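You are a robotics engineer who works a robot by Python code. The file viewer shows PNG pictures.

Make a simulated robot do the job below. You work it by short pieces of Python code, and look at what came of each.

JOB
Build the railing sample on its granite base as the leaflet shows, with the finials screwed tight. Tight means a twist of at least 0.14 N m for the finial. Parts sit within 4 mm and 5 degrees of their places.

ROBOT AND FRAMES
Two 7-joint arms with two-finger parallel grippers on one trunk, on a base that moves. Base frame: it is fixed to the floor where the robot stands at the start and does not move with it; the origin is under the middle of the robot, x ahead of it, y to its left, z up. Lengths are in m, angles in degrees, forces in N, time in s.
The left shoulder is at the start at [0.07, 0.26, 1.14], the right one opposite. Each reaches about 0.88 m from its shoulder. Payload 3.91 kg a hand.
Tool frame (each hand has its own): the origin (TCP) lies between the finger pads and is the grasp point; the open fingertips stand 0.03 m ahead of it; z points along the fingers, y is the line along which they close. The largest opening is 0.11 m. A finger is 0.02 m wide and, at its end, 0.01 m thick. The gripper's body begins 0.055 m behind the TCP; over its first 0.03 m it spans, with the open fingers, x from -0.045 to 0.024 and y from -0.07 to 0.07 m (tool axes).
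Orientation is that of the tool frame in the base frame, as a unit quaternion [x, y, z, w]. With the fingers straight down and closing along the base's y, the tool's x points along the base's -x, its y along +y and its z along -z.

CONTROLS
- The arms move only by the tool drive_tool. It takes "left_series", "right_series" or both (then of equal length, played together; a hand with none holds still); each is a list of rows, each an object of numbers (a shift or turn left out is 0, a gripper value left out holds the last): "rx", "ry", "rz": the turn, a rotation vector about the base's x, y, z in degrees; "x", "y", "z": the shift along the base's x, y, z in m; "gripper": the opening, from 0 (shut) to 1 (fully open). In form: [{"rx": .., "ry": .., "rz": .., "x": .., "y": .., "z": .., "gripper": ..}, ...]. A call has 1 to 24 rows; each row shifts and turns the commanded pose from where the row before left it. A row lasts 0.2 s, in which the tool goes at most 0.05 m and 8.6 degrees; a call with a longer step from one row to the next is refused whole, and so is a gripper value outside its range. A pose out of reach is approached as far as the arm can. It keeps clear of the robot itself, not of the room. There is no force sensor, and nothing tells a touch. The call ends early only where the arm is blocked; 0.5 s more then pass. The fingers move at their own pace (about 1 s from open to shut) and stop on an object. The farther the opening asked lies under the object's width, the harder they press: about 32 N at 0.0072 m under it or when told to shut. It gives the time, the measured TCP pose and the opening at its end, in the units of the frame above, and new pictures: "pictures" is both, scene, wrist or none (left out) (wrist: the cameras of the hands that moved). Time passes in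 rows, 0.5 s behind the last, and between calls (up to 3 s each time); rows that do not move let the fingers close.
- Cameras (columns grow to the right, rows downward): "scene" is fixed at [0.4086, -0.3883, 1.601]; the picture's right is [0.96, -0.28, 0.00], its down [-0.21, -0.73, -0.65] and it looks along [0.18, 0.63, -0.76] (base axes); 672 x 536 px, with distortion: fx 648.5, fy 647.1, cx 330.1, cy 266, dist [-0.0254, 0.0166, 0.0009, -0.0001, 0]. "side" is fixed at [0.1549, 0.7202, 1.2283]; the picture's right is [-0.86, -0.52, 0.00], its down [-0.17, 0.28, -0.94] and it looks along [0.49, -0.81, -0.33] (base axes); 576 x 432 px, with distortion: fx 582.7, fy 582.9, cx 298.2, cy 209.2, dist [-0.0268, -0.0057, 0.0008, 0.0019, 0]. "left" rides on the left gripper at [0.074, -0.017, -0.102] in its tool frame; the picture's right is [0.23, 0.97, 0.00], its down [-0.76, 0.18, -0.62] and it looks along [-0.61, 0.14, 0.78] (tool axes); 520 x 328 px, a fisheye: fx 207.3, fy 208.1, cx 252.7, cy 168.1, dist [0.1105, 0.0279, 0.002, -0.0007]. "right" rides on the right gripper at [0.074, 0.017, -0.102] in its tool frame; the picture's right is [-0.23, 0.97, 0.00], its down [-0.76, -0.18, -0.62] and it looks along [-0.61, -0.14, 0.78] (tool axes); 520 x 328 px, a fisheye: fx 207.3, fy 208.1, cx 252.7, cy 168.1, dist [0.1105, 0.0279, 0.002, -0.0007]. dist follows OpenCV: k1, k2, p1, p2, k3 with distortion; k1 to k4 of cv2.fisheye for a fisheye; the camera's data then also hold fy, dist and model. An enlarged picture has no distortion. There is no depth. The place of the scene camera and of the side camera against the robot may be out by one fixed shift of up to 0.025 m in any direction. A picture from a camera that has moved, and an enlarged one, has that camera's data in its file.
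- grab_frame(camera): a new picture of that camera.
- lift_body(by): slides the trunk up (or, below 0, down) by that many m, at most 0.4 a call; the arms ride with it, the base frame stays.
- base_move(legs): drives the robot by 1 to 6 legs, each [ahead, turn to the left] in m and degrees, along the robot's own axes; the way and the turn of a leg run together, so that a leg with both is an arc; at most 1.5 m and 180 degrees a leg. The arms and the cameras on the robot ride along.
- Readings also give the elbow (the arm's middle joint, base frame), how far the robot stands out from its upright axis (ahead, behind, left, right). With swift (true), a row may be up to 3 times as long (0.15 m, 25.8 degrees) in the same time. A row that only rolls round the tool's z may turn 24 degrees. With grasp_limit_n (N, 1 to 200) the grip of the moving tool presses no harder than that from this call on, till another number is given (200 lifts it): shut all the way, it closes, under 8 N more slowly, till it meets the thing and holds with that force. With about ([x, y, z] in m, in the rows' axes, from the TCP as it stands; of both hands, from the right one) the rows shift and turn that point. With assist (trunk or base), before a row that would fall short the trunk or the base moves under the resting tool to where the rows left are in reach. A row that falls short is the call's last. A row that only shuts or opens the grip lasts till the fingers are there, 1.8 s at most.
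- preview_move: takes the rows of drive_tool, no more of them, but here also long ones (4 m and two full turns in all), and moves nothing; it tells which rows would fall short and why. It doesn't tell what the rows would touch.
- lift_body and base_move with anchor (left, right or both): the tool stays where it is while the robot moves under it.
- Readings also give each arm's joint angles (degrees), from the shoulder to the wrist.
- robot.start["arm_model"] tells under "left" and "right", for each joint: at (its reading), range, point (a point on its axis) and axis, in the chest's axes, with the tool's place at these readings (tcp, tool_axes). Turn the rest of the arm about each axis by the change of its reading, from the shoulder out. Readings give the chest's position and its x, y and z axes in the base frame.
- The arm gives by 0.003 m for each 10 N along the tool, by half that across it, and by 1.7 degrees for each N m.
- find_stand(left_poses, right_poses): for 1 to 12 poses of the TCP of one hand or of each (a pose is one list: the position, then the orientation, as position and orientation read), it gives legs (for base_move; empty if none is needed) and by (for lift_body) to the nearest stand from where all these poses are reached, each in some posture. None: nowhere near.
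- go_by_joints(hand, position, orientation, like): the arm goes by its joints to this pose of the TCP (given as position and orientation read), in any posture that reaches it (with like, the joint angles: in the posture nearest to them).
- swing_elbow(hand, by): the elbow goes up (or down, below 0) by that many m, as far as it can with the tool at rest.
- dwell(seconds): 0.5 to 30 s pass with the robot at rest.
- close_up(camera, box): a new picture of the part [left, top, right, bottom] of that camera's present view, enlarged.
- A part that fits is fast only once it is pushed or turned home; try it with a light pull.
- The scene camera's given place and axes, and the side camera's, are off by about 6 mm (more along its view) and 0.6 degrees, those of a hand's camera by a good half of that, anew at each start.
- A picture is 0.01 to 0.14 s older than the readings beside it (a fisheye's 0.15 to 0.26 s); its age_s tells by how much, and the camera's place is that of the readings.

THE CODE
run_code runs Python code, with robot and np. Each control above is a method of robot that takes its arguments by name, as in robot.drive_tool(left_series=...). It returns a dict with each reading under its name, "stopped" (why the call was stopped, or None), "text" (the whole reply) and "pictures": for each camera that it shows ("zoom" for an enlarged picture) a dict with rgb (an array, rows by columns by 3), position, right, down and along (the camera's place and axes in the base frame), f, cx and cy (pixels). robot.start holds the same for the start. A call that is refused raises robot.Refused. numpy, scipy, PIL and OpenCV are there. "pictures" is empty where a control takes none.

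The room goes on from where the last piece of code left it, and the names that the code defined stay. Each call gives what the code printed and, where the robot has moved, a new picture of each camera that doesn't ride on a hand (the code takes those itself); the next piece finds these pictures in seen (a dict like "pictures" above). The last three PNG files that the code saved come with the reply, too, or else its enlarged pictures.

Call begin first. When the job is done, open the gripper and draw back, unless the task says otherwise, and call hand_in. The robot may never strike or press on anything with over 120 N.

Request:
begin()

```text
The code runs in /workdir/runs/start0.
clock: 0.0
left_position: [0.5642, 0.2952, 1.1627]
left_orientation: [0.0, 1.0, 0.0, 0.0]
left_finger_gap: 0.11
left_joint angles: [138.6, 20.2, -132.9, 75.4, -83.6, 48.4, 130.2]
left_elbow: [0.3248, 0.3694, 1.3985]
right_position: [0.3722, -0.1068, 1.1208]
right_orientation: [0.0, 1.0, 0.0, 0.001]
right_finger_gap: 0.11
right_joint angles: [128.3, 19.0, -84.5, 122.8, -83.6, 40.0, -162.1]
right_elbow: [0.3569, -0.3518, 1.3681]
trunk travel left (down, up): [-0.65, 0.29]
robot x, y, heading: [0.002, 0.0007, 0.1]
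stands out: [0.619, 0.284, 0.453, 0.418]
chest position: [-0.0004, 0.001, 1.1395]
chest axes: [[1.0, 0.0, -0.0002], [0.0, 1.0, 0.0], [0.0002, 0.0, 1.0]]
at 0 s; pictures: scene, side
```

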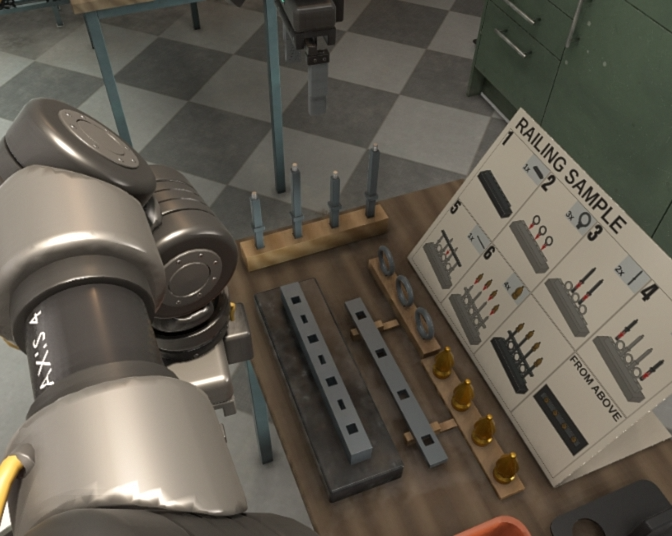

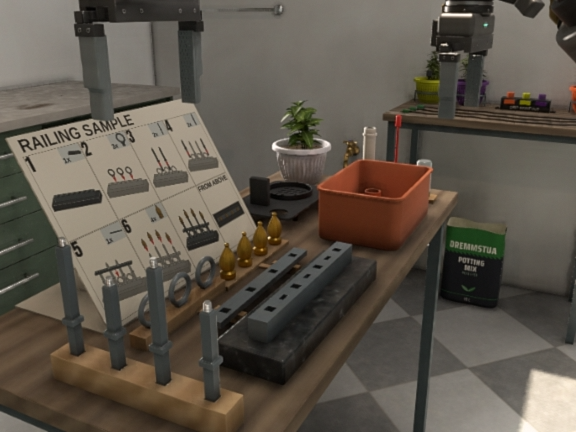

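```python
import numpy as np, cv2, json
from PIL import Image
print(robot.start.keys())
print(robot.start['text'])
print(robot.start['arm_model'])
for k,v in robot.start['pictures'].items():
    print(k,{a:b for a,b in v.items() if a!='rgb'})
def save(p,name):
    Image.fromarray(p['rgb'] if isinstance(p,dict) else p).save(name)
r=robot.close_up(camera='scene',box=[400,100,672,320]); save(r['pictures']['zoom'],'z1.png'); print(r['text'])
r=robot.close_up(camera='scene',box=[420,260,672,490]); save(r['pictures']['zoom'],'z2.png')
r=robot.close_up(camera='side',box=[0,90,270,340]); save(r['pictures']['zoom'],'z3.png')
print({a:b for a,b in r['pictures']['zoom'].items() if a!='rgb'}, r['pictures']['zoom']['rgb'].shape)
```

```text
dict_keys(['stopped', 'text', 'clock', 'left_position', 'left_orientation', 'left_finger_gap', 'left_joint angles', 'left_elbow', 'right_position', 'right_orientation', 'right_finger_gap', 'right_joint angles', 'right_elbow', 'trunk travel left (down, up)', 'robot x, y, heading', 'stands out', 'chest position', 'chest axes', 'pictures', 'arm_model'])
clock: 0.0
left_position: [0.5642, 0.2952, 1.1627]
left_orientation: [0.0, 1.0, 0.0, 0.0]
left_finger_gap: 0.11
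left_joint angles: [138.6, 20.2, -132.9, 75.4, -83.6, 48.4, 130.2]
left_elbow: [0.3248, 0.3694, 1.3985]
right_position: [0.3722, -0.1068, 1.1208]
right_orientation: [0.0, 1.0, 0.0, 0.001]
right_finger_gap: 0.11
right_joint angles: [128.3, 19.0, -84.5, 122.8, -83.6, 40.0, -162.1]
right_elbow: [0.3569, -0.3518, 1.3681]
trunk travel left (down, up): [-0.65, 0.29]
robot x, y, heading: [0.002, 0.0007, 0.1]
stands out: [0.619, 0.284, 0.453, 0.418]
chest position: [-0.0004, 0.001, 1.1395]
chest axes: [[1.0, 0.0, -0.0002], [0.0, 1.0, 0.0], [0.0002, 0.0, 1.0]]
{'left': {'at': [138.61, 20.17, -132.87, 75.37, -83.65, 48.36, 130.24], 'range': [[-66.0, 170.0], [-23.0, 147.0], [-147.0, 147.0], [2.0, 144.0], [-84.0, 84.0], [-115.0, 115.0], [-172.0, 172.0]], 'point': [[0.0698, 0.1877, 0.0001], [0.0698, 0.2601, 0.0001], [0.1402, 0.2992, 0.0801], [0.3256, 0.3692, 0.2586], [0.5274, 0.2506, 0.2646], [0.5648, 0.2949, 0.2131], [0.5648, 0.2949, 0.1581]], 'axis': [[0.0, -1.0, 0.0], [-0.7504, 0.0, 0.661], [-0.6205, -0.3447, -0.7044], [0.395, 0.6386, -0.6604], [-0.4292, -0.5073, -0.7473], [-0.7636, 0.6457, 0.0002], [0.0002, -0.0001, 1.0]], 'slides': [False, False, False, False, False, False, False], 'tcp': [0.5648, 0.2949, 0.0231], 'tool_axes': [[-1.0, -0.0003, 0.0002], [-0.0003, 1.0, 0.0001], [-0.0002, 0.0001, -1.0]]}, 'right': {'at': [128.32, 19.03, -84.51, 122.75, -83.65, 39.97, -162.12], 'range': [[-66.0, 170.0], [-23.0, 147.0], [-147.0, 147.0], [2.0, 144.0], [-84.0, 84.0], [-115.0, 115.0], [-172.0, 172.0]], 'point': [[0.0698, -0.1878, 0.0001], [0.0698, -0.2602, 0.0001], [0.154, -0.2972, 0.0666], [0.3565, -0.3544, 0.2305], [0.3241, -0.1225, 0.2308], [0.3715, -0.1072, 0.1714], [0.3715, -0.1072, 0.1164]], 'axis': [[0.0, -1.0, 0.0], [0.6202, 0.0, -0.7845], [0.7416, -0.3261, 0.5863], [-0.6418, -0.0905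, 0.7615], [0.7293, 0.2348, 0.6426], [-0.3065, 0.9519, 0.0001], [0.0002, 0.0001, -1.0]], 'slides': [False, False, False, False, False, False, False], 'tcp': [0.3716, -0.1072, -0.0186], 'tool_axes': [[-1.0, 0.0005, -0.0002], [0.0005, 1.0, 0.0001], [0.0002, 0.0001, -1.0]]}}
scene {'position': array([ 0.4086, -0.3883,  1.601 ]), 'right': array([ 0.9604, -0.2786,  0.    ]), 'down': array([-0.2109, -0.7271, -0.6533]), 'along': array([ 0.182 ,  0.6275, -0.7571]), 'f': 648.5, 'cx': 330.1, 'cy': 266.0, 'fy': 647.1, 'dist': array([-0.0254,  0.0166,  0.0009, -0.0001,  0.    ]), 'model': 'radial', 'age_s': 0.085}
right {'position': array([ 0.2971, -0.0902,  1.2227]), 'right': array([ 0.2276,  0.9737, -0.0023]), 'down': array([ 0.7618, -0.1766,  0.6233]), 'along': array([ 0.6065, -0.1437, -0.7821]), 'f': 207.3, 'cx': 252.7, 'cy': 168.1, 'fy': 208.1, 'dist': array([ 0.1105,  0.0279,  0.002 , -0.0007]), 'model': 'fisheye', 'age_s': 0.227}
left {'position': array([0.4912, 0.2796, 1.2647]), 'right': array([-2.285e-01,  9.736e-01,  2.000e-04]), 'down': array([0.7619, 0.1787, 0.6226]), 'along': array([ 0.6061,  0.1424, -0.7826]), 'f': 207.3, 'cx': 252.7, 'cy': 168.1, 'fy': 208.1, 'dist': array([ 0.1105,  0.0279,  0.002 , -0.0007]), 'model': 'fisheye', 'age_s': 0.236}
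side {'position': array([0.1549, 0.7202, 1.2283]), 'right': array([-0.8567, -0.5157,  0.    ]), 'down': array([-0.1701,  0.2826, -0.944 ]), 'along': array([ 0.4869, -0.8088, -0.3298]), 'f': 582.7, 'cx': 298.2, 'cy': 209.2, 'fy': 582.9, 'dist': array([-0.0268, -0.0057,  0.0008,  0.0019,  0.    ]), 'model': 'radial', 'age_s': 0.102}
2.42 times; it has an f, cx and cy of its own
{'position': array([0.1549, 0.7202, 1.2283]), 'right': array([-0.8567, -0.5157,  0.    ]), 'down': array([-0.1701,  0.2826, -0.944 ]), 'along': array([ 0.4869, -0.8088, -0.3298]), 'f': 1003.4, 'cx': 522.0, 'cy': 207.7, 'age_s': 0.102} (435, 576, 3)
at 0 s; pictures: z1.png, z2.png, z3.png
```

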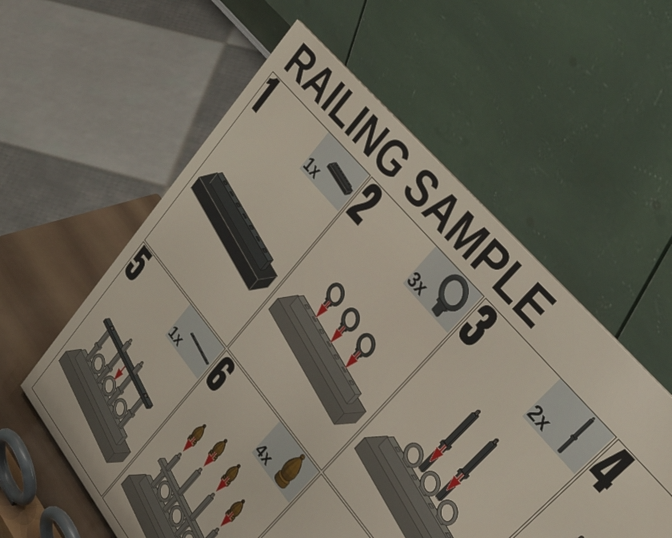

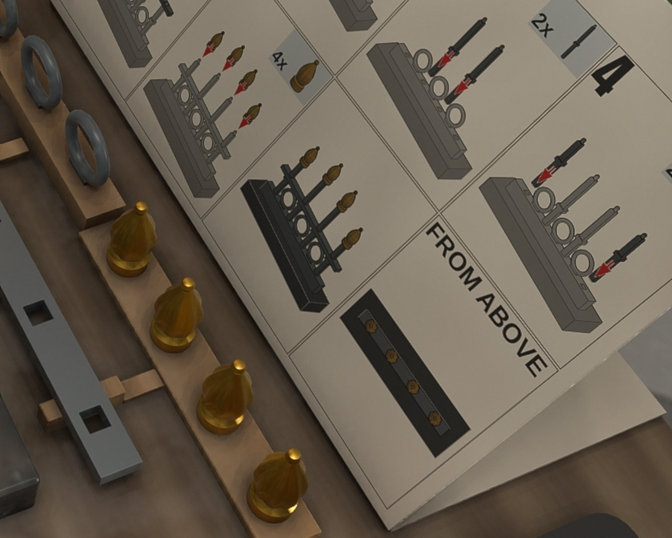

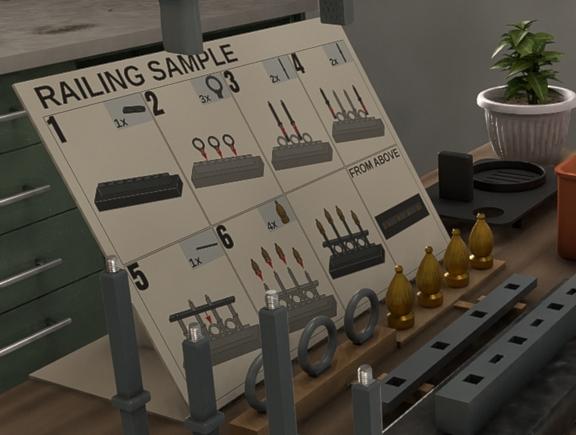

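```python
r=robot.close_up(camera='scene',box=[230,130,450,330]); save(r['pictures']['zoom'],'z1.png')
r=robot.close_up(camera='scene',box=[250,270,540,520]); save(r['pictures']['zoom'],'z2.png')
r=robot.close_up(camera='side',box=[30,220,290,432]); save(r['pictures']['zoom'],'z3.png')
```

```text
at 0 s; pictures: z1.png, z2.png, z3.png
```

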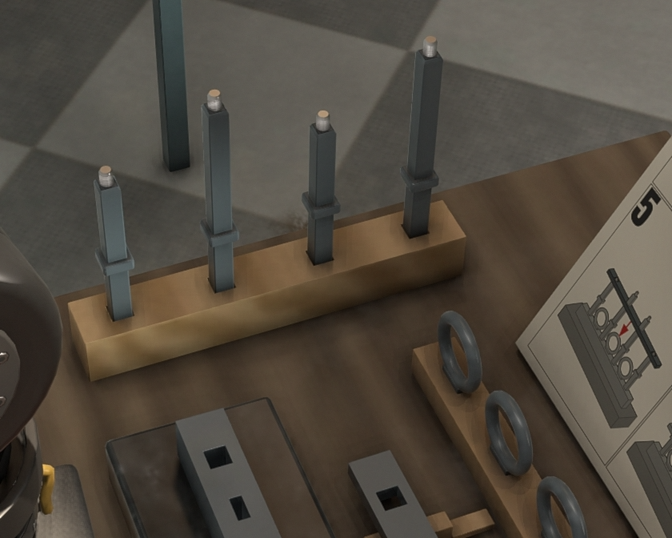

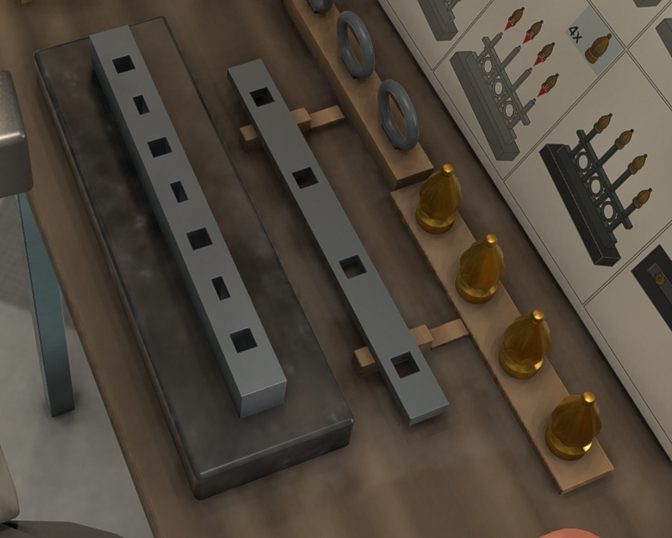

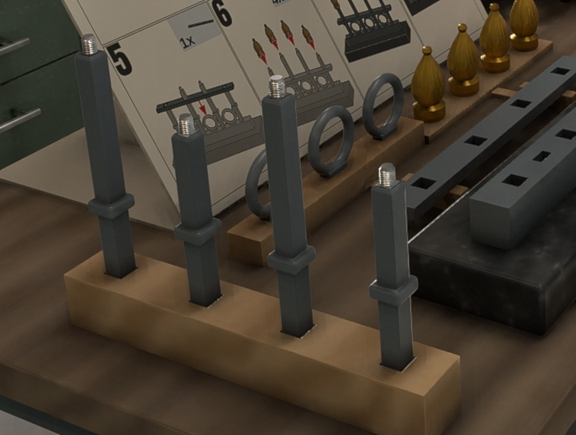

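```python
a=robot.grab_frame(camera='left')['pictures']['left']; b=robot.grab_frame(camera='right')['pictures']['right']
save(np.vstack([a['rgb'],b['rgb']]),'z1.png')
r=robot.close_up(camera='scene',box=[540,240,672,410]); save(r['pictures']['zoom'],'z2.png')
r=robot.close_up(camera='scene',box=[410,210,560,400]); save(r['pictures']['zoom'],'z3.png')
```

```text
at 0 s; pictures: z1.png, z2.png, z3.png
```

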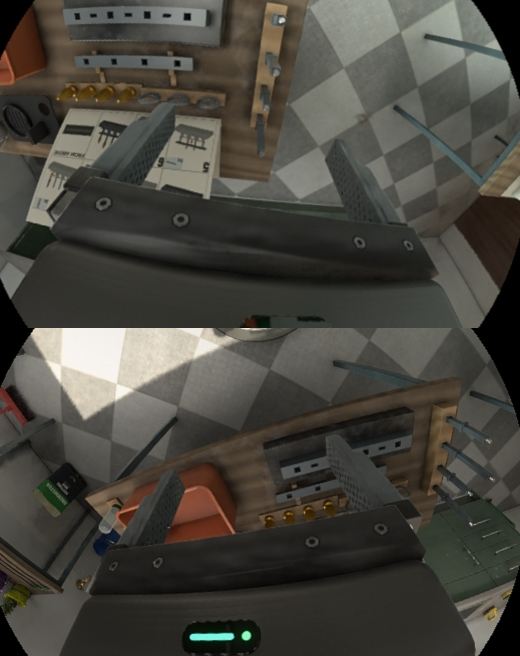

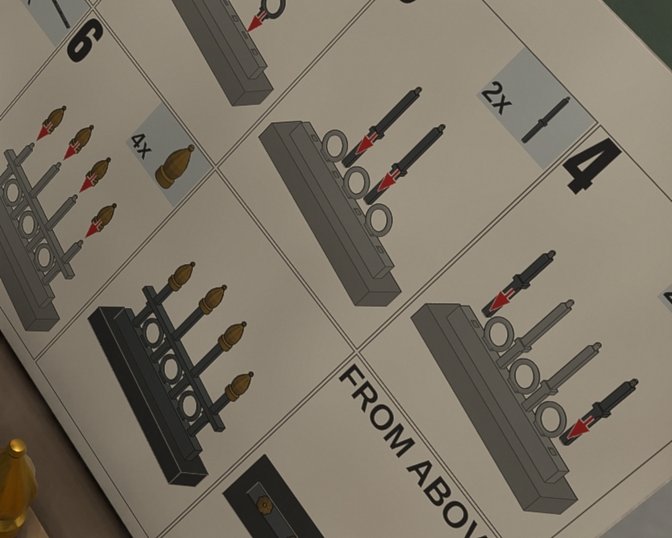

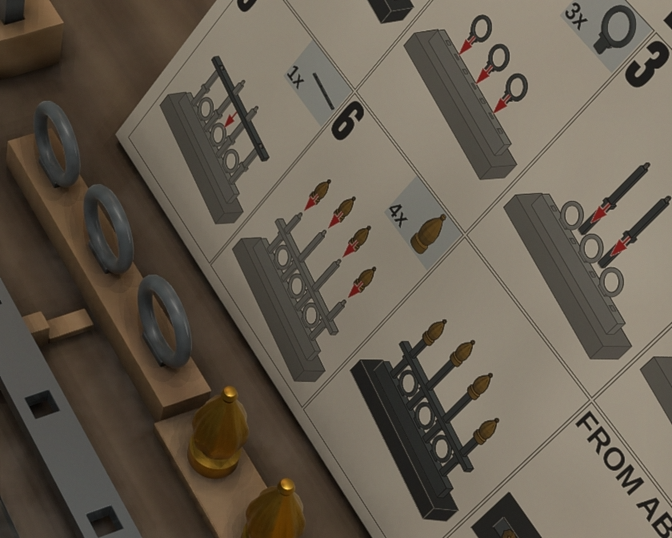

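```python
import time
from scipy.spatial.transform import Rotation as Rot
from scipy.optimize import least_squares
np.set_printoptions(precision=4,suppress=True,linewidth=150)
def camR(p): return np.array([p['right'],p['down'],p['along']],float)
def proj(p,X):
    X=np.atleast_2d(np.array(X,float)); c=(X-p['position'])@camR(p).T
    f=p['f']; fy=p.get('fy',f); m=p.get('model')
    x=c[:,0]/c[:,2]; y=c[:,1]/c[:,2]
    if m=='fisheye':
        k=p['dist']; rr=np.hypot(c[:,0],c[:,1]); th=np.arctan2(rr,c[:,2])
        td=th*(1+k[0]*th**2+k[1]*th**4+k[2]*th**6+k[3]*th**8)
        x=td*c[:,0]/np.maximum(rr,1e-12); y=td*c[:,1]/np.maximum(rr,1e-12)
    elif m=='radial':
        k=p['dist']; r2=x*x+y*y; s=1+k[0]*r2+k[1]*r2**2+k[4]*r2**3
        x,y=x*s+2*k[2]*x*y+k[3]*(r2+2*x*x), y*s+k[2]*(r2+2*y*y)+2*k[3]*x*y
    return np.stack([f*x+p['cx'],fy*y+p['cy']],1)
def ray(p,uv):
    f=p['f']; fy=p.get('fy',f); m=p.get('model')
    x=(uv[0]-p['cx'])/f; y=(uv[1]-p['cy'])/fy
    if m=='fisheye':
        k=p['dist']; td=np.hypot(x,y); th=td
        for i in range(30):
            g=th*(1+k[0]*th**2+k[1]*th**4+k[2]*th**6+k[3]*th**8)-td
            th-=g/(1+3*k[0]*th**2+5*k[1]*th**4+7*k[2]*th**6+9*k[3]*th**8)
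        d=np.array([np.sin(th)*x/max(td,1e-12),np.sin(th)*y/max(td,1e-12),np.cos(th)])
    elif m=='radial':
        q=cv2.undistortPoints(np.array([[[x,y]]],float),np.eye(3),np.array(p['dist']))[0,0]
        d=np.array([q[0],q[1],1])
    else: d=np.array([x,y,1])
    d=camR(p).T@d
    return np.array(p['position'],float),d/np.linalg.norm(d)
def tri(rays):
    A=np.zeros((3,3));b=np.zeros(3)
    for o,d in rays:
        M=np.eye(3)-np.outer(d,d);A+=M;b+=M@o
    X=np.linalg.solve(A,b)
    return X,[np.linalg.norm(np.cross(X-o,d)) for o,d in rays]
def onz(p,uv,z):
    o,d=ray(p,uv); return o+d*(z-o[2])/d[2]
S=robot.start['pictures']
pts={'bar1top':((254,194),(207,304),(281,19)),'bar2top':((295,165),(154,259),(275,70)),'bar3top':((335,172),(110,280),(268,104)),'bar4top':((375,146),(63,241),(262,153)),
'fin1':((447,347),(228,246),None),'fin4':((512,454),(275,213),None),'h1':((296,300),(268,313),(187,17)),'h7':((353,428),(337,249),(78,16))}
for k,(a,b,c) in pts.items():
    print(k,tri([ray(S['scene'],a),ray(S['side'],b)]))
    if c: print('   ',tri([ray(S['scene'],a),ray(S['left'],c)]))
r=robot.close_up(camera='left',box=[50,0,300,130]); z=r['pictures']['zoom']; save(z,'z1.png'); print({a:b for a,b in z.items() if a!='rgb'},z['rgb'].shape)
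```

```text
bar1top (array([0.4989, 0.3227, 0.946 ]), [np.float64(0.0018195070527130038), np.float64(0.0018195070527129557)])
    (array([0.4883, 0.3138, 0.9545]), [np.float64(0.008110788269938215), np.float64(0.00811078826993821)])
bar2top (array([0.5635, 0.3273, 0.9822]), [np.float64(0.0011576628245967202), np.float64(0.0011576628245967416)])
    (array([0.5522, 0.3212, 0.9853]), [np.float64(0.009282231890176336), np.float64(0.009282231890176462)])
bar3top (array([0.6265, 0.3353, 0.946 ]), [np.float64(0.00036393331237761665), np.float64(0.0003639333123778124)])
    (array([0.616 , 0.3326, 0.9445]), [np.float64(0.010090140700244984), np.float64(0.010090140700244813)])
bar4top (array([0.6912, 0.3401, 0.9793]), [np.float64(0.0012983681914865224), np.float64(0.0012983681914864793)])
    (array([0.6877, 0.3421, 0.9727]), [np.float64(0.004971785821419538), np.float64(0.004971785821419742)])
fin1 (array([0.6972, 0.0385, 0.8641]), [np.float64(0.00026580775030432687), np.float64(0.00026580775030433457)])
fin4 (array([ 0.713 , -0.1261,  0.8664]), [np.float64(0.0013294457112406034), np.float64(0.0013294457112408597)])
h1 (array([0.5234, 0.1789, 0.8595]), [np.float64(0.002098783042686494), np.float64(0.0020987830426863023)])
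    (array([0.5131, 0.1691, 0.8711]), [np.float64(0.0065468044482033085), np.float64(0.006546804448203465)])
h7 (array([ 0.5398, -0.0397,  0.8645]), [np.float64(0.0008073683914455581), np.float64(0.0008073683914455671)])
    (array([ 0.5308, -0.043 ,  0.8709]), [np.float64(0.007040996222896381), np.float64(0.007040996222896398)])
{'position': array([0.4912, 0.2796, 1.2647]), 'right': array([-0.2285,  0.9736,  0.0002]), 'down': array([0.7619, 0.1787, 0.6226]), 'along': array([ 0.6061,  0.1424, -0.7826]), 'f': 301.7, 'cx': 439.0, 'cy': 469.4, 'age_s': 0.236} (520, 520, 3)
at 0 s; pictures: z1.png
```

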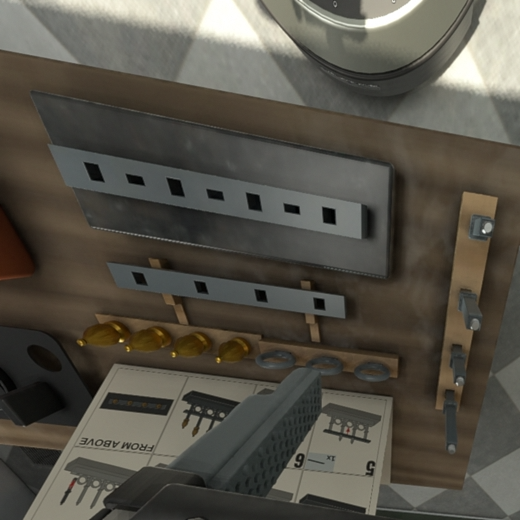

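```python
def Rdown(yaw):  # yaw about base z from default down pose
    return Rot.from_euler('z',yaw,degrees=True)*Rot.from_quat([0,1,0,0])
def pose(p,yaw): return list(map(float,p))+list(map(float,Rdown(yaw).as_quat()))
for yaw in (-86,94,4):
    P=[pose(p,yaw) for p in [(0.49,0.315,0.93),(0.685,0.335,0.96),(0.685,0.335,1.04),(0.675,0.2,0.88),(0.705,-0.13,0.87),(0.515,0.172,0.92),(0.515,0.172,1.08),(0.531,-0.045,1.08),(0.531,-0.045,0.92)]]
    r=robot.find_stand(left_poses=P); print(yaw,r['text'])
AM=robot.start['arm_model']
def fk(hand,q,full=False):
    m=AM[hand]; R=np.eye(3); t=np.zeros(3); pts=[]
    for i in range(7):
        a=np.array(m['axis'][i]); a=a/np.linalg.norm(a); p=np.array(m['point'][i])
        pts.append(R@p+t)
        Ri=Rot.from_rotvec(a*np.radians(q[i]-m['at'][i])).as_matrix()
        t=t+R@(p-Ri@p); R=R@Ri
    P=R@np.array(m['tcp'])+t; A=R@np.array(m['tool_axes']).T
    return (P,A,np.array(pts)) if full else (P,A)
print(fk('left',[0]*7,True)); print(fk('right',[0]*7,True))
```

```text
-86 legs: [[0.0, -45.0], [0.2121, 0.0], [0.0, 45.0]]
by: 0.0
94 legs: [[0.0, -45.0], [0.2121, 0.0], [0.0, 45.0]]
by: 0.0
4 legs: [[0.0, -45.0], [0.1061, 0.0], [0.0, 30.0]]
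by: -0.1
(array([ 0.0701,  0.2599, -0.878 ]), array([[-1.    ,  0.    ,  0.0002],
       [ 0.    ,  1.    , -0.0001],
       [-0.0002, -0.0001, -1.    ]]), array([[ 0.0698,  0.1877,  0.0001],
       [ 0.0698,  0.2601,  0.0001],
       [ 0.0699,  0.2601, -0.1134],
       [ 0.101 ,  0.26  , -0.3783],
       [ 0.0701,  0.26  , -0.6104],
       [ 0.07  ,  0.2599, -0.688 ],
       [ 0.0701,  0.2599, -0.743 ]]))
(array([ 0.07  , -0.2603, -0.8779]), array([[-1.    ,  0.    ,  0.0003],
       [ 0.    ,  1.    ,  0.    ],
       [-0.0003,  0.    , -1.    ]]), array([[ 0.0698, -0.1878,  0.0001],
       [ 0.0698, -0.2602,  0.0001],
       [ 0.0698, -0.2602, -0.1134],
       [ 0.1008, -0.2602, -0.3783],
       [ 0.0699, -0.2603, -0.6104],
       [ 0.0699, -0.2603, -0.6879],
       [ 0.0699, -0.2603, -0.7429]]))
at 0 s; pictures: scene, side
```

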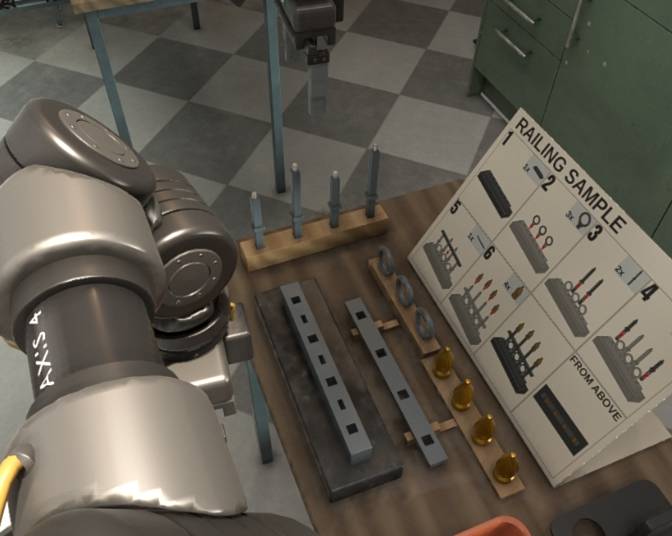

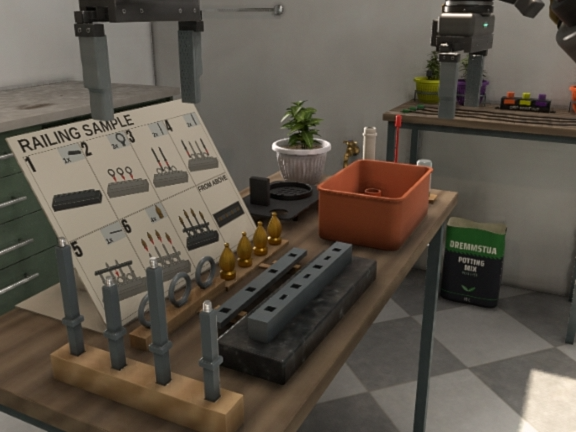

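```python
def fkJ(hand,q):
    m=AM[hand]; R=np.eye(3); t=np.zeros(3); pts=[]; ax=[]
    for i in range(7):
        a=np.array(m['axis'][i]); a=a/np.linalg.norm(a); p=np.array(m['point'][i])
        pts.append(R@p+t); ax.append(R@a)
        Ri=cv2.Rodrigues(a*np.radians(q[i]-m['at'][i]))[0]
        t=t+R@(p-Ri@p); R=R@Ri
    P=R@np.array(m['tcp'])+t; A=R@np.array(m['tool_axes']).T
    pts=np.array(pts); ax=np.array(ax)
    J=np.vstack([np.cross(ax,P-pts).T,ax.T])
    return P,A,J,pts,ax
print(fkJ('left',[0]*7)[4])
def ik(hand,P,A,q0,it=60):
    rg=np.array(AM[hand]['range']); q=np.array(q0,float); mid=rg.mean(1); half=(rg[:,1]-rg[:,0])/2
    for k in range(it):
        p,a,J,pts,ax=fkJ(hand,q)
        e=np.r_[P-p,cv2.Rodrigues(A@a.T)[0].ravel()]
        Jp=J.T@np.linalg.inv(J@J.T+1e-4*np.eye(6))
        u=(q-mid)/half; g=-u**7*0.3*(k<it-10)
        dq=Jp@e+(np.eye(7)-Jp@J)@g
        dq=dq/max(1,np.abs(dq).max()/0.3)
        q=np.clip(q+np.degrees(dq),rg[:,0],rg[:,1])
    return q,np.linalg.norm(e),np.minimum(q-rg[:,0],rg[:,1]-q)
T=[(0.49,0.315,0.93),(0.685,0.335,0.96),(0.685,0.335,1.04),(0.675,0.2,0.88),(0.705,-0.13,0.87),(0.515,0.172,0.92),(0.515,0.172,1.08),(0.531,-0.045,1.08),(0.531,-0.045,0.92)]
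for (bx,by,hd,h) in [(0.13,-0.13,0,1.14),(0.13,-0.13,0,1.30),(0.1,-0.04,-20,1.2),(0.1,-0.04,-20,1.3)]:
    print(bx,by,hd,h)
    Rb=Rot.from_euler('z',hd,degrees=True).as_matrix()
    for p in T:
        q,e,mg=ik('left',Rb.T@(np.array(p)-[bx,by,h]),Rb.T@Rdown(4).as_matrix(),[60,40,-60,70,-50,60,60])
        print('  ',p,q.round(0),round(e,4),mg[:6].min().round(0))
```

```text
[[ 0.     -1.      0.    ]
 [ 1.      0.      0.0003]
 [-0.0002  0.0001  1.    ]
 [ 0.0001 -1.      0.0001]
 [ 1.      0.      0.0002]
 [ 0.0001 -1.      0.0001]
 [-0.0002  0.0001  1.    ]]
0.13 -0.13 0 1.14
   (0.49, 0.315, 0.93) [ 130.   71. -127.  131.  -83.   10.  151.] 0.0 1.0
   (0.685, 0.335, 0.96) [ 119.   47. -127.   82.  -78.   21.  125.] 0.0 6.0
   (0.685, 0.335, 1.04) [ 130.   42. -135.   78.  -81.   31.  122.] 0.0 3.0
   (0.675, 0.2, 0.88) [ 105.   40. -116.   96.  -73.   10.  149.] 0.0 11.0
   (0.705, -0.13, 0.87) [  97.   -6. -106.   64.  -77.   14.  164.] 0.0 7.0
   (0.515, 0.172, 0.92) [ 120.   46. -122.  137.  -69.    7.  172.] 0.1484 7.0
   (0.515, 0.172, 1.08) [ 144.   45. -118.  132.  -75.   35.  172.] 0.0657 9.0
   (0.531, -0.045, 1.08) [124.  15. -90. 118. -81.  33. 172.] 0.4864 3.0
   (0.531, -0.045, 0.92) [ 106.   13. -100.  124.  -76.    9.  172.] 0.5739 8.0
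0.13 -0.13 0 1.3
   (0.49, 0.315, 0.93) [  83.   72. -106.  121.  -72.  -13.  141.] 0.0 12.0
   (0.685, 0.335, 0.96) [  92.   49. -112.   77.  -71.    6.  122.] 0.0 13.0
   (0.685, 0.335, 1.04) [ 106.   49. -120.   81.  -74.   13.  125.] 0.0 10.0
   (0.675, 0.2, 0.88) [  79.   38. -103.   82.  -69.   -6.  138.] 0.0 15.0
   (0.705, -0.13, 0.87) [ 73. -10. -93.  40. -77. -10. 143.] 0.0 7.0
   (0.515, 0.172, 0.92) [  86.   47. -112.  125.  -70.  -17.  170.] 0.0 14.0
   (0.515, 0.172, 1.08) [ 120.   46. -122.  137.  -69.    7.  172.] 0.1484 7.0
   (0.531, -0.045, 1.08) [ 106.   13. -100.  124.  -76.    9.  172.] 0.5739 8.0
   (0.531, -0.045, 0.92) [ 77.  13. -97. 112. -84. -16. 172.] 0.3692 0.0
0.1 -0.04 -20 1.2
   (0.49, 0.315, 0.93) [-22. 129. -26. 144. -30. -10. 160.] 0.0 0.0
   (0.685, 0.335, 0.96) [ 120.   73. -125.  101.  -83.    7.  140.] 0.0 1.0
   (0.685, 0.335, 1.04) [ 143.   67. -142.  102.  -84.   17.  140.] 0.0175 0.0
   (0.675, 0.2, 0.88) [  96.   59. -111.  108.  -74.   -2.  162.] 0.0 10.0
   (0.705, -0.13, 0.87) [  88.   10. -101.   67.  -79.    2.  172.] 0.0 5.0
   (0.515, 0.172, 0.92) [ 119.   52. -138.  144.  -62.   -9.  172.] 0.4356 0.0
   (0.515, 0.172, 1.08) [ 151.   54. -131.  144.  -68.   26.  172.] 0.4489 0.0
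   (0.531, -0.045, 1.08) [ 122.   23. -100.  127.  -74.   25.  172.] 0.8128 10.0
   (0.531, -0.045, 0.92) [  98.   21. -105.  126.  -76.   -1.  172.] 0.7952 8.0
0.1 -0.04 -20 1.3
   (0.49, 0.315, 0.93) [ 18.  88. -46. 136. -72. -21. 158.] 0.0 8.0
   (0.685, 0.335, 0.96) [  91.   74. -107.   97.  -74.   -2.  137.] 0.0 10.0
   (0.685, 0.335, 1.04) [ 114.   74. -121.  101.  -81.    5.  140.] 0.0 3.0
   (0.675, 0.2, 0.88) [ 74.  57. -98.  98. -70. -12. 153.] 0.0 14.0
   (0.705, -0.13, 0.87) [ 73.   7. -89.  52. -78. -13. 158.] 0.0 6.0
   (0.515, 0.172, 0.92) [  88.   56. -121.  136.  -67.  -24.  172.] 0.3141 8.0
   (0.515, 0.172, 1.08) [ 132.   52. -137.  144.  -64.    3.  172.] 0.4357 0.0
   (0.531, -0.045, 1.08) [ 109.   21. -106.  128.  -72.    9.  172.] 0.8333 12.0
   (0.531, -0.045, 0.92) [ 77.  22. -97. 116. -84. -16. 172.] 0.6333 0.0
at 0 s; pictures: none, as the robot has not moved
```

```python
ST={'last':robot.start}
CMD={h:[np.array(robot.start[h+'_position']),Rot.from_quat(robot.start[h+'_orientation'])] for h in ('left','right')}
def meas(h='left',r=None):
    r=r or ST['last']; return np.array(r[h+'_position']),Rot.from_quat(r[h+'_orientation'])
def yaw_of(R):
    x=R.as_matrix()[:,0]; return np.degrees(np.arctan2(-x[1],-x[0]))
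def mkrows(dp,rv,grip=None,step=0.03,astep=7.0,n=None):
    n=n or int(max(1,np.ceil(np.linalg.norm(dp)/step-1e-9),np.ceil(np.linalg.norm(rv)/astep-1e-9)))
    rows=[dict(x=float(dp[0]/n),y=float(dp[1]/n),z=float(dp[2]/n),rx=float(rv[0]/n),ry=float(rv[1]/n),rz=float(rv[2]/n)) for i in range(n)]
    if grip is not None: rows[0]['gripper']=float(grip)
    return rows
def report(h='left'):
    r=ST['last']; p,R=meas(h)
    print(f"[{r['clock']:.1f}] {h} p={p} err_mm={((p-CMD[h][0])*1000).round(1)} rot_err={np.degrees((R*CMD[h][1].inv()).as_rotvec()).round(2)} yaw={yaw_of(R):.1f} gap={r[h+'_finger_gap']} q={r[h+'_joint angles']} stop={r['stopped']}")
def send(h,rows,quiet=False,**kw):
    for i in range(0,len(rows),24):
        ch=rows[i:i+24]
        r=robot.drive_tool(**{h+'_series':ch},**kw); ST['last']=r
        for w in ch:
            CMD[h][0]=CMD[h][0]+[w.get('x',0),w.get('y',0),w.get('z',0)]
            CMD[h][1]=Rot.from_rotvec([w.get('rx',0),w.get('ry',0),w.get('rz',0)],degrees=True)*CMD[h][1]
        if r['stopped']:
            print('STOPPED',r['text']); report(h); raise RuntimeError('stopped')
    if not quiet: report(h)
    return r
def goto(p=None,R=None,h='left',grip=None,step=0.03,astep=7.0,preview=False,quiet=False,**kw):
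    dp=np.zeros(3) if p is None else np.array(p,float)-CMD[h][0]
    rv=np.zeros(3) if R is None else np.degrees((R*CMD[h][1].inv()).as_rotvec())
    if preview:
        print(robot.preview_move(**{h+'_series':mkrows(dp,rv,n=12)})['text']); return
    return send(h,mkrows(dp,rv,grip,step,astep),quiet=quiet,**kw)
def rel(dp,h='left',**kw): return goto(CMD[h][0]+np.array(dp,float),None,h,**kw)
goto((0.27,-0.40,1.02),Rdown(-20),'right',preview=True)
```

```text
right hand would fall short: row 6, 7, 8, 9, 10, 11, 12 (row 6: joint 3, 4 at its end (1 is at the shoulder); short by 0.008 m and 1.0 degrees; the last pose is in reach with the trunk moved by -0.1 m; with assist the robot looks for a place from which the rows are in reach)
at 0 s; pictures: scene, side
```

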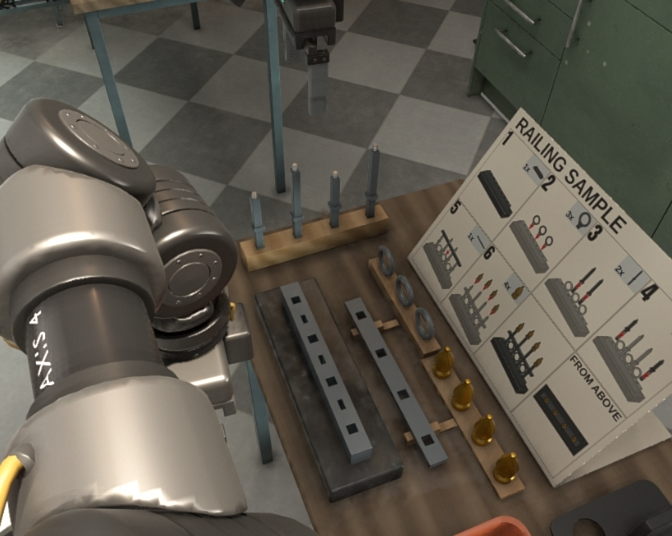

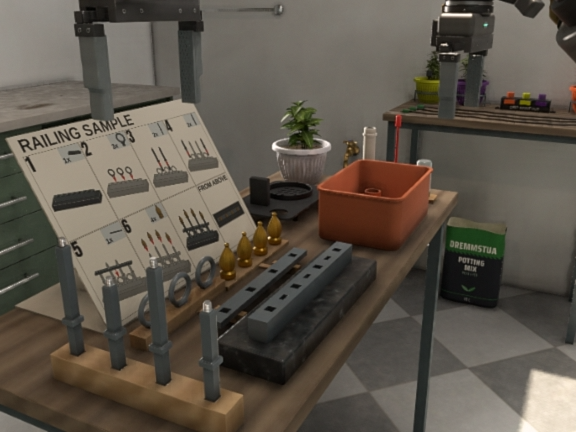

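```python
print('leaflet top L',tri([ray(S['scene'],(520,107)),ray(S['side'],(9,140))]))
print('leaflet bot L',tri([ray(S['scene'],(409,257)),ray(S['side'],(110,325))]))
print('leaflet bot R',onz(S['scene'],(556,485),0.81))
print('table corner',onz(S['side'],(458,191),0.81), onz(S['scene'],(314,535),0.81),onz(S['scene'],(240,262),0.81))
print('red stick',tri([ray(S['side'],(398,115)),ray(S['right'],(100,190))]))
for uv in [(302,100),(370,128),(398,115)]:
    o,d=ray(S['side'],uv); print([ (o+d*(y-o[1])/d[1]) for y in (-0.5,-0.7)])
r=robot.close_up(camera='right',box=[40,100,260,260]); z=r['pictures']['zoom']; save(z,'z1.png')
```

```text
leaflet top L (array([0.8773, 0.2696, 1.0609]), [np.float64(0.0005612118736904982), np.float64(0.000561211873690158)])
leaflet bot L (array([0.7323, 0.2529, 0.8128]), [np.float64(0.005860587950414471), np.float64(0.005860587950414329)])
leaflet bot R [ 0.7693 -0.1597  0.81  ]
table corner [ 0.5132 -0.6161  0.81  ] [ 0.4625 -0.1337  0.81  ] [0.4609 0.3162 0.81  ]
red stick (array([ 0.5185, -0.3835,  1.0107]), [np.float64(0.06382356245918087), np.float64(0.06382356245918096)])
[array([ 0.8788, -0.5   ,  1.0129]), array([ 0.9975, -0.7   ,  0.9776])]
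[array([ 0.697 , -0.5   ,  0.9631]), array([ 0.7858, -0.7   ,  0.9196])]
[array([ 0.6306, -0.5   ,  0.9992]), array([ 0.7086, -0.7   ,  0.9617])]
at 0 s; pictures: z1.png
```

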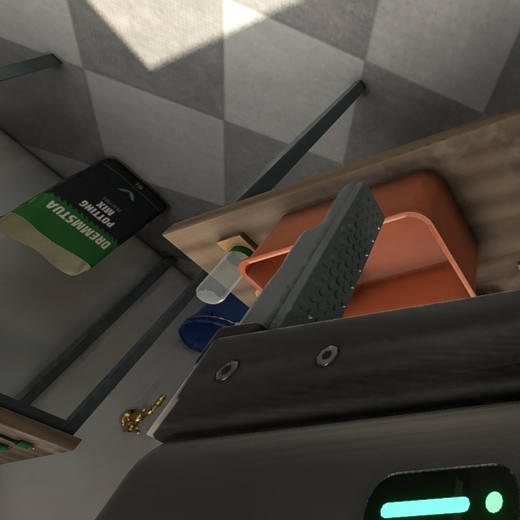

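```python
def sync(r):
    ST['last']=r
    for h in CMD: CMD[h]=list(meas(h,r))
r=robot.lift_body(by=0.05); sync(r); print(r['text'])
r=robot.base_move(legs=[[0,-45],[0.16,0],[0,45]]); sync(r); print(r['text'])
```

```text
clock: 1.3
left_position: [0.5649, 0.2955, 1.2135]
left_orientation: [0.0, 1.0, 0.0, 0.0]
left_finger_gap: 0.11
left_joint angles: [138.6, 20.2, -132.8, 75.5, -83.6, 48.3, 130.4]
left_elbow: [0.3255, 0.3689, 1.4506]
right_position: [0.3726, -0.1065, 1.1708]
right_orientation: [0.0, 1.0, 0.0, 0.001]
right_finger_gap: 0.11
right_joint angles: [128.3, 19.0, -84.6, 122.7, -83.6, 39.9, -162.1]
right_elbow: [0.3575, -0.352, 1.425]
trunk travel left (down, up): [-0.7, 0.24]
robot x, y, heading: [0.002, 0.0007, 0.1]
stands out: [0.619, 0.284, 0.454, 0.418]
chest position: [-0.0005, 0.0011, 1.1905]
chest axes: [[1.0, 0.0, -0.0005], [0.0, 1.0, -0.0002], [0.0005, 0.0002, 1.0]]
clock: 7.2
left_position: [0.6837, 0.1736, 1.2128]
left_orientation: [0.007, 1.0, 0.0, 0.001]
left_finger_gap: 0.11
left_joint angles: [138.5, 20.2, -132.6, 75.4, -83.8, 48.2, 130.3]
left_elbow: [0.445, 0.2485, 1.4488]
right_position: [0.4832, -0.2257, 1.1712]
right_orientation: [0.007, 1.0, 0.0, 0.001]
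right_finger_gap: 0.11
right_joint angles: [128.3, 19.0, -84.5, 122.8, -83.6, 40.0, -162.0]
right_elbow: [0.467, -0.4746, 1.4203]
trunk travel left (down, up): [-0.7, 0.24]
robot x, y, heading: [0.1159, -0.1169, -0.6]
stands out: [0.619, 0.284, 0.454, 0.417]
chest position: [0.1139, -0.1144, 1.1902]
chest axes: [[0.9999, -0.0121, -0.0001], [0.0121, 0.9999, -0.0006], [0.0002, 0.0006, 1.0]]
at 7 s; pictures: scene, side
```

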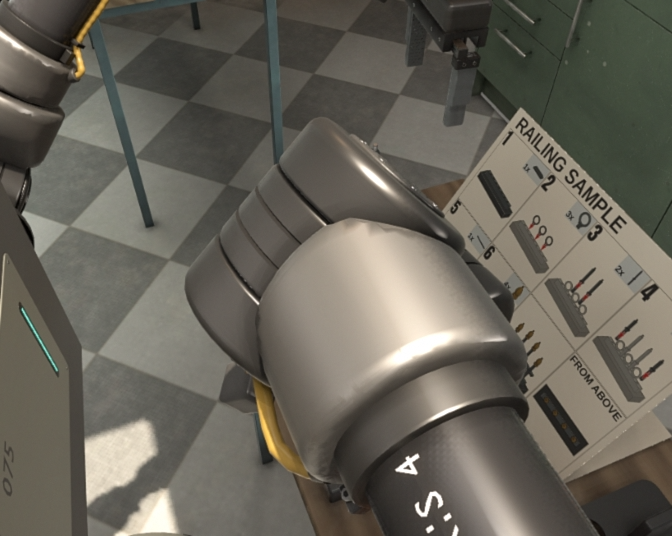

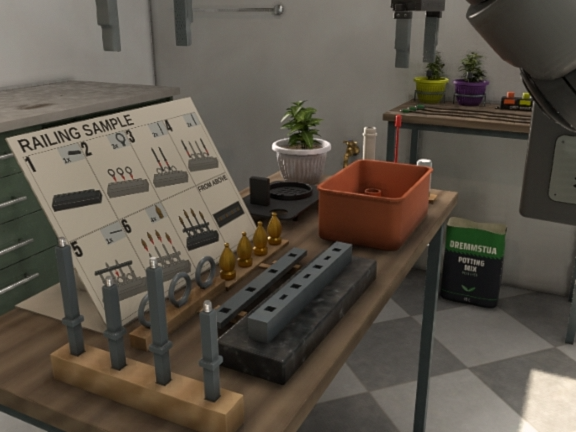

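```python
p0,R0=CMD['right']
rows=mkrows(np.array([0.51,-0.48,1.15])-p0,np.array([0,0,-40.]))+mkrows(np.array([-0.11,-0.20,-0.02]),np.array([0,0,-40.]))
t=robot.preview_move(right_series=rows)['text']; print(len(rows),t)
if 'short' not in t or 'no row' in t.lower():
    send('right',rows); print(ST['last']['right_elbow'])
```

```text
17 right hand would fall short: row 13, 14, 15, 16, 17 (row 13: joint 3, 5 at its end (1 is at the shoulder); short by 0.019 m and 3.0 degrees; another posture of the arm reaches the last pose; with assist the robot looks for a place from which the rows are in reach)
at 7 s; pictures: scene, side
```

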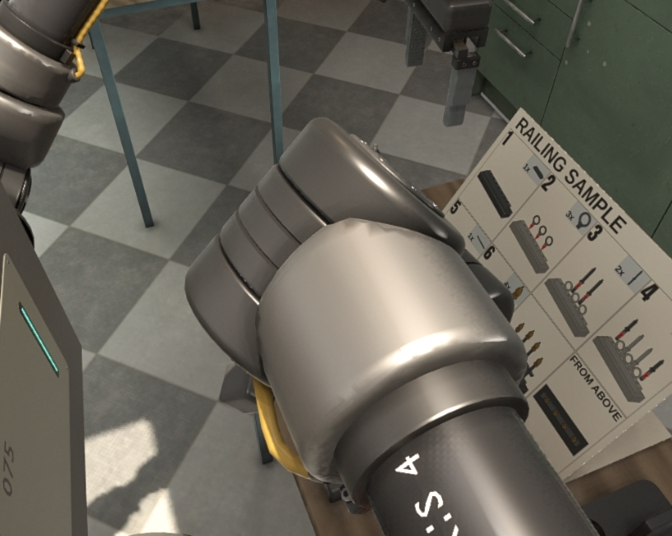

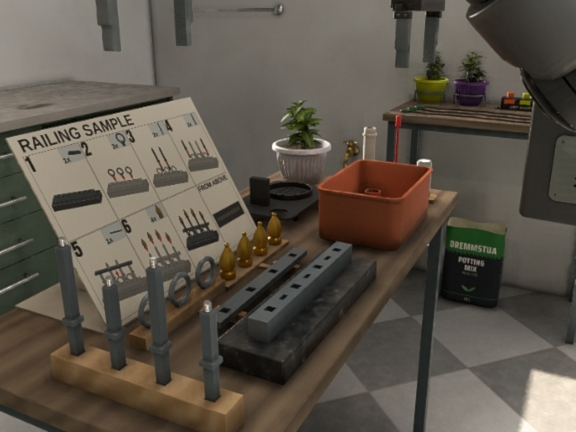

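```python
p0,R0=CMD['right']
rows=mkrows(np.array([0.52,-0.53,1.14])-p0,np.array([0,0,-40.]))
t=robot.preview_move(right_series=rows)['text']; print(len(rows),t)
if 'would fall short' not in t:
    send('right',rows); print(ST['last']['right_elbow'])
```

```text
11 right hand would fall short: row 11 (row 11: joint 3, 7 at its end (1 is at the shoulder); short by 0.021 m and 2.0 degrees; another posture of the arm reaches the last pose; with assist the robot looks for a place from which the rows are in reach)
at 7 s; pictures: scene, side
```

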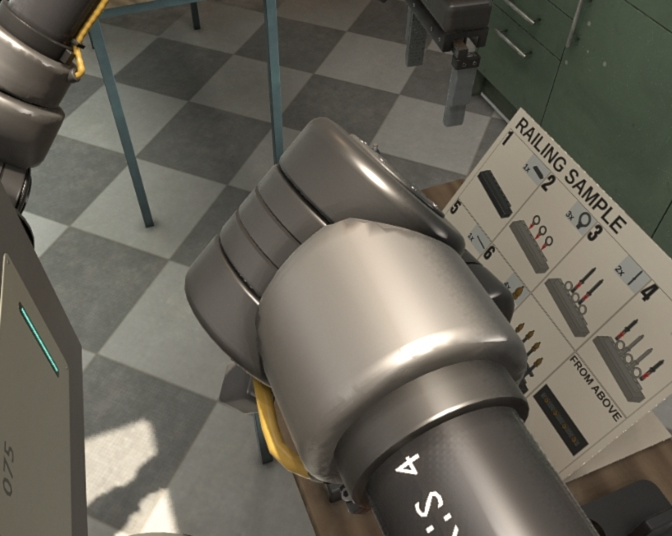

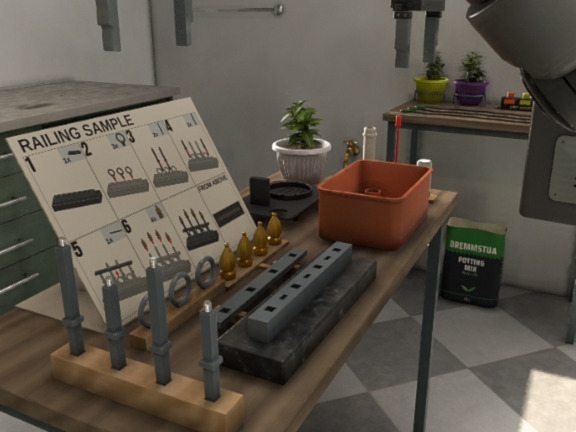

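```python
p0,R0=CMD['right']
for p1,y1,p2,y2 in [((0.57,-0.45,1.15),-50,(0.52,-0.66,1.13),-45),((0.57,-0.45,1.15),-60,(0.56,-0.60,1.13),-35),((0.57,-0.45,1.15),-60,(0.56,-0.53,1.13),-25)]:
    rows=mkrows(np.array(p1)-p0,np.array([0,0,y1]))+mkrows(np.array(p2)-p1,np.array([0,0,y2]))
    t=robot.preview_move(right_series=rows)['text']; print(len(rows),t)
    if 'would fall short' not in t:
        send('right',rows); print(ST['last']['right_elbow']); break
```

```text
17 right hand would fall short: row 16, 17 (row 16: joint 3, 5 at its end (1 is at the shoulder); short by 0.029 m and 6.0 degrees; another posture of the arm reaches the last pose; with assist the robot looks for a place from which the rows are in reach)
15 every row is in reach
[10.9] right p=[ 0.5621 -0.6015  1.1294] err_mm=[ 2.1 -1.5 -0.6] rot_err=[0.28 0.14 0.37] yaw=-95.4 gap=0.11 q=[148.4, 52.4, -141.0, 100.7, -84.7, 31.1, -140.7] stop=None
[0.326, -0.6676, 1.3871]
at 11 s; pictures: scene, side
```

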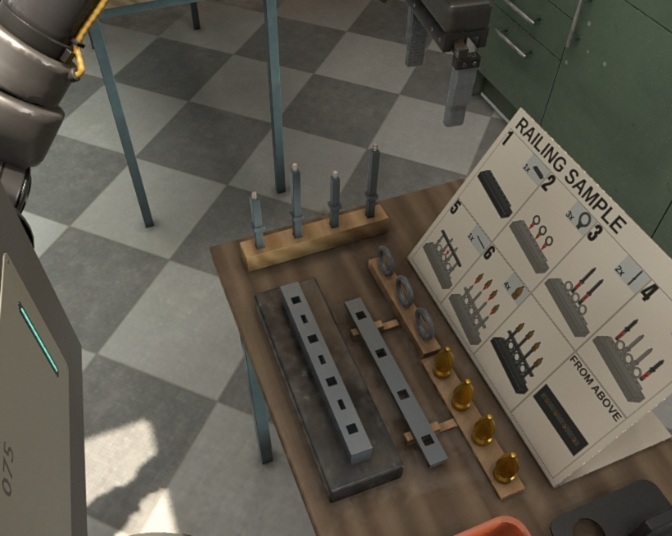

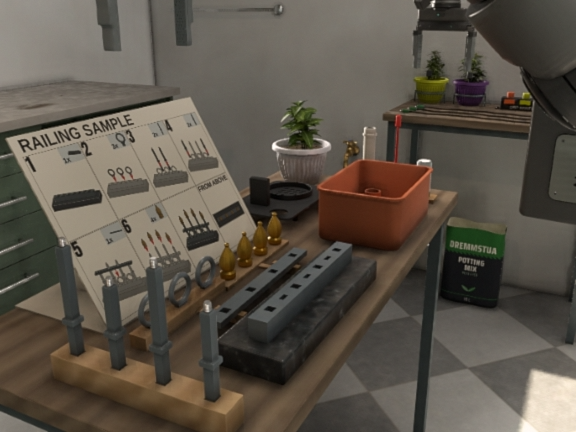

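```python
goto((0.54,0.14,1.05),Rdown(-86),preview=True)
goto((0.54,0.14,1.05),Rdown(-86))
def shot(cam,box=None):
    if box is None:
        r=robot.grab_frame(camera=cam); p=r['pictures'][cam]
    else:
        r=robot.close_up(camera=cam,box=[int(round(b)) for b in box]); p=r['pictures']['zoom']
    p=dict(p); p['cam']=cam; p['tcp']=meas('left'); p['cmd']=(CMD['left'][0].copy(),CMD['left'][1]); p['clock']=ST['last']['clock']
    return p
r=robot.dwell(seconds=1); ST['last']=r; report()
a=shot('left'); save(a,'z1.png'); print({k:v for k,v in a.items() if k!='rgb'})
P,R=meas(); print(R.inv().apply(a['position']-P), R.inv().apply(camR(a)))
print(robot.grab_frame(camera='left')['text'])
```

```text
every row is in reach
[13.8] left p=[0.5387 0.1367 1.0503] err_mm=[-1.3 -3.3  0.3] rot_err=[ 0.25 -0.23  0.3 ] yaw=-85.7 gap=0.11 q=[133.8, 35.6, -125.7, 129.4, -62.7, 21.8, 92.9] stop=None
[14.8] left p=[0.5388 0.1366 1.0507] err_mm=[-1.2 -3.4  0.7] rot_err=[ 0.33 -0.15  0.37] yaw=-85.6 gap=0.11 q=[133.8, 35.6, -125.7, 129.3, -62.7, 22.0, 93.0] stop=None
{'position': array([0.5149, 0.2106, 1.1518]), 'right': array([0.9536, 0.301 , 0.0056]), 'down': array([ 0.2323, -0.7477,  0.6221]), 'along': array([ 0.1914, -0.592 , -0.7829]), 'f': 207.3, 'cx': 252.7, 'cy': 168.1, 'fy': 208.1, 'dist': array([ 0.1105,  0.0279,  0.002 , -0.0007]), 'model': 'fisheye', 'age_s': 0.241, 'cam': 'left', 'tcp': (array([0.5388, 0.1366, 1.0507]), Rotation.from_matrix(array([[-0.0763,  0.9971,  0.0026],
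                            [ 0.9971,  0.0763,  0.0058],
                            [ 0.0055,  0.003 , -1.    ]]))), 'cmd': (array([0.54, 0.14, 1.05]), Rotation.from_matrix(array([[-0.0698,  0.9976, -0.    ],
                            [ 0.9976,  0.0698, -0.    ],
                            [-0.    , -0.    , -1.    ]]))), 'clock': 14.8}
[ 0.0762 -0.0179 -0.1007] [[ 0.2274  0.9738 -0.0014]
 [-0.7598  0.1765 -0.6258]
 [-0.6092  0.1433  0.78  ]]
taken
at 15 s; pictures: scene, side, z1.png
```

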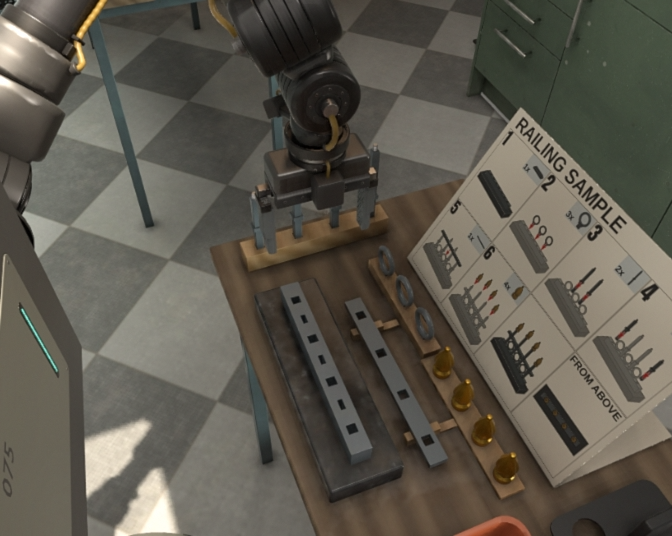

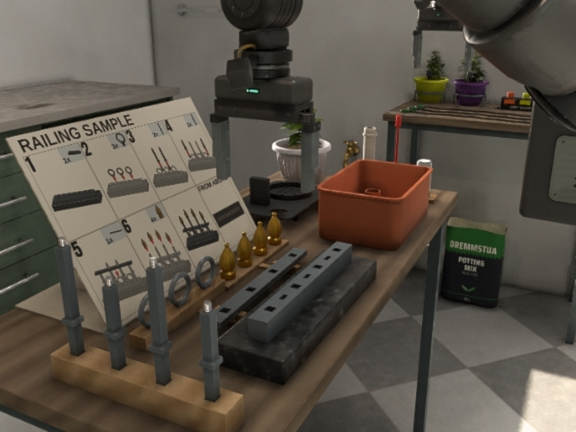

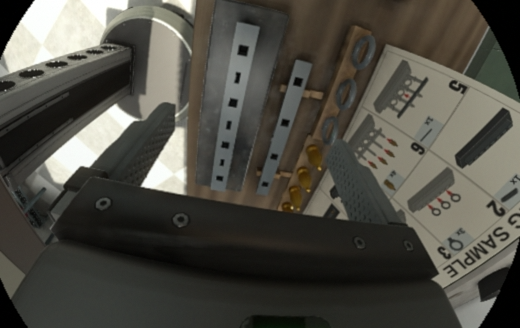

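```python
def look(cam,X,size,full=None):
    p=full or (shot(cam) if cam in('left','right') else S[cam])
    uv=proj(p,X)[0]; H,W=p['rgb'].shape[:2]
    asp=1.0 if cam in('left','right') else H/W
    w=size; h=size*asp
    l=np.clip(uv[0]-w/2,0,W-w); t=np.clip(uv[1]-h/2,0,H-h)
    return shot(cam,[l,t,l+w,t+h])
z1=shot('left',[195,20,285,110]); z2=shot('left',[180,105,270,195]); 
print({k:v for k,v in z1.items() if k in('f','cx','cy','position','along')})
save(np.hstack([z1['rgb'],z2['rgb']]),'z1.png')
z=look('scene',(0.523,0.16,0.86),110); save(z,'z2.png')
z=look('side',(0.523,0.16,0.86),96); save(z,'z3.png')
```

```text
{'position': array([0.5149, 0.2106, 1.1518]), 'along': array([ 0.1914, -0.592 , -0.7829]), 'f': 982.7, 'cx': 329.6, 'cy': 799.1}
at 15 s; pictures: z1.png, z2.png, z3.png
```

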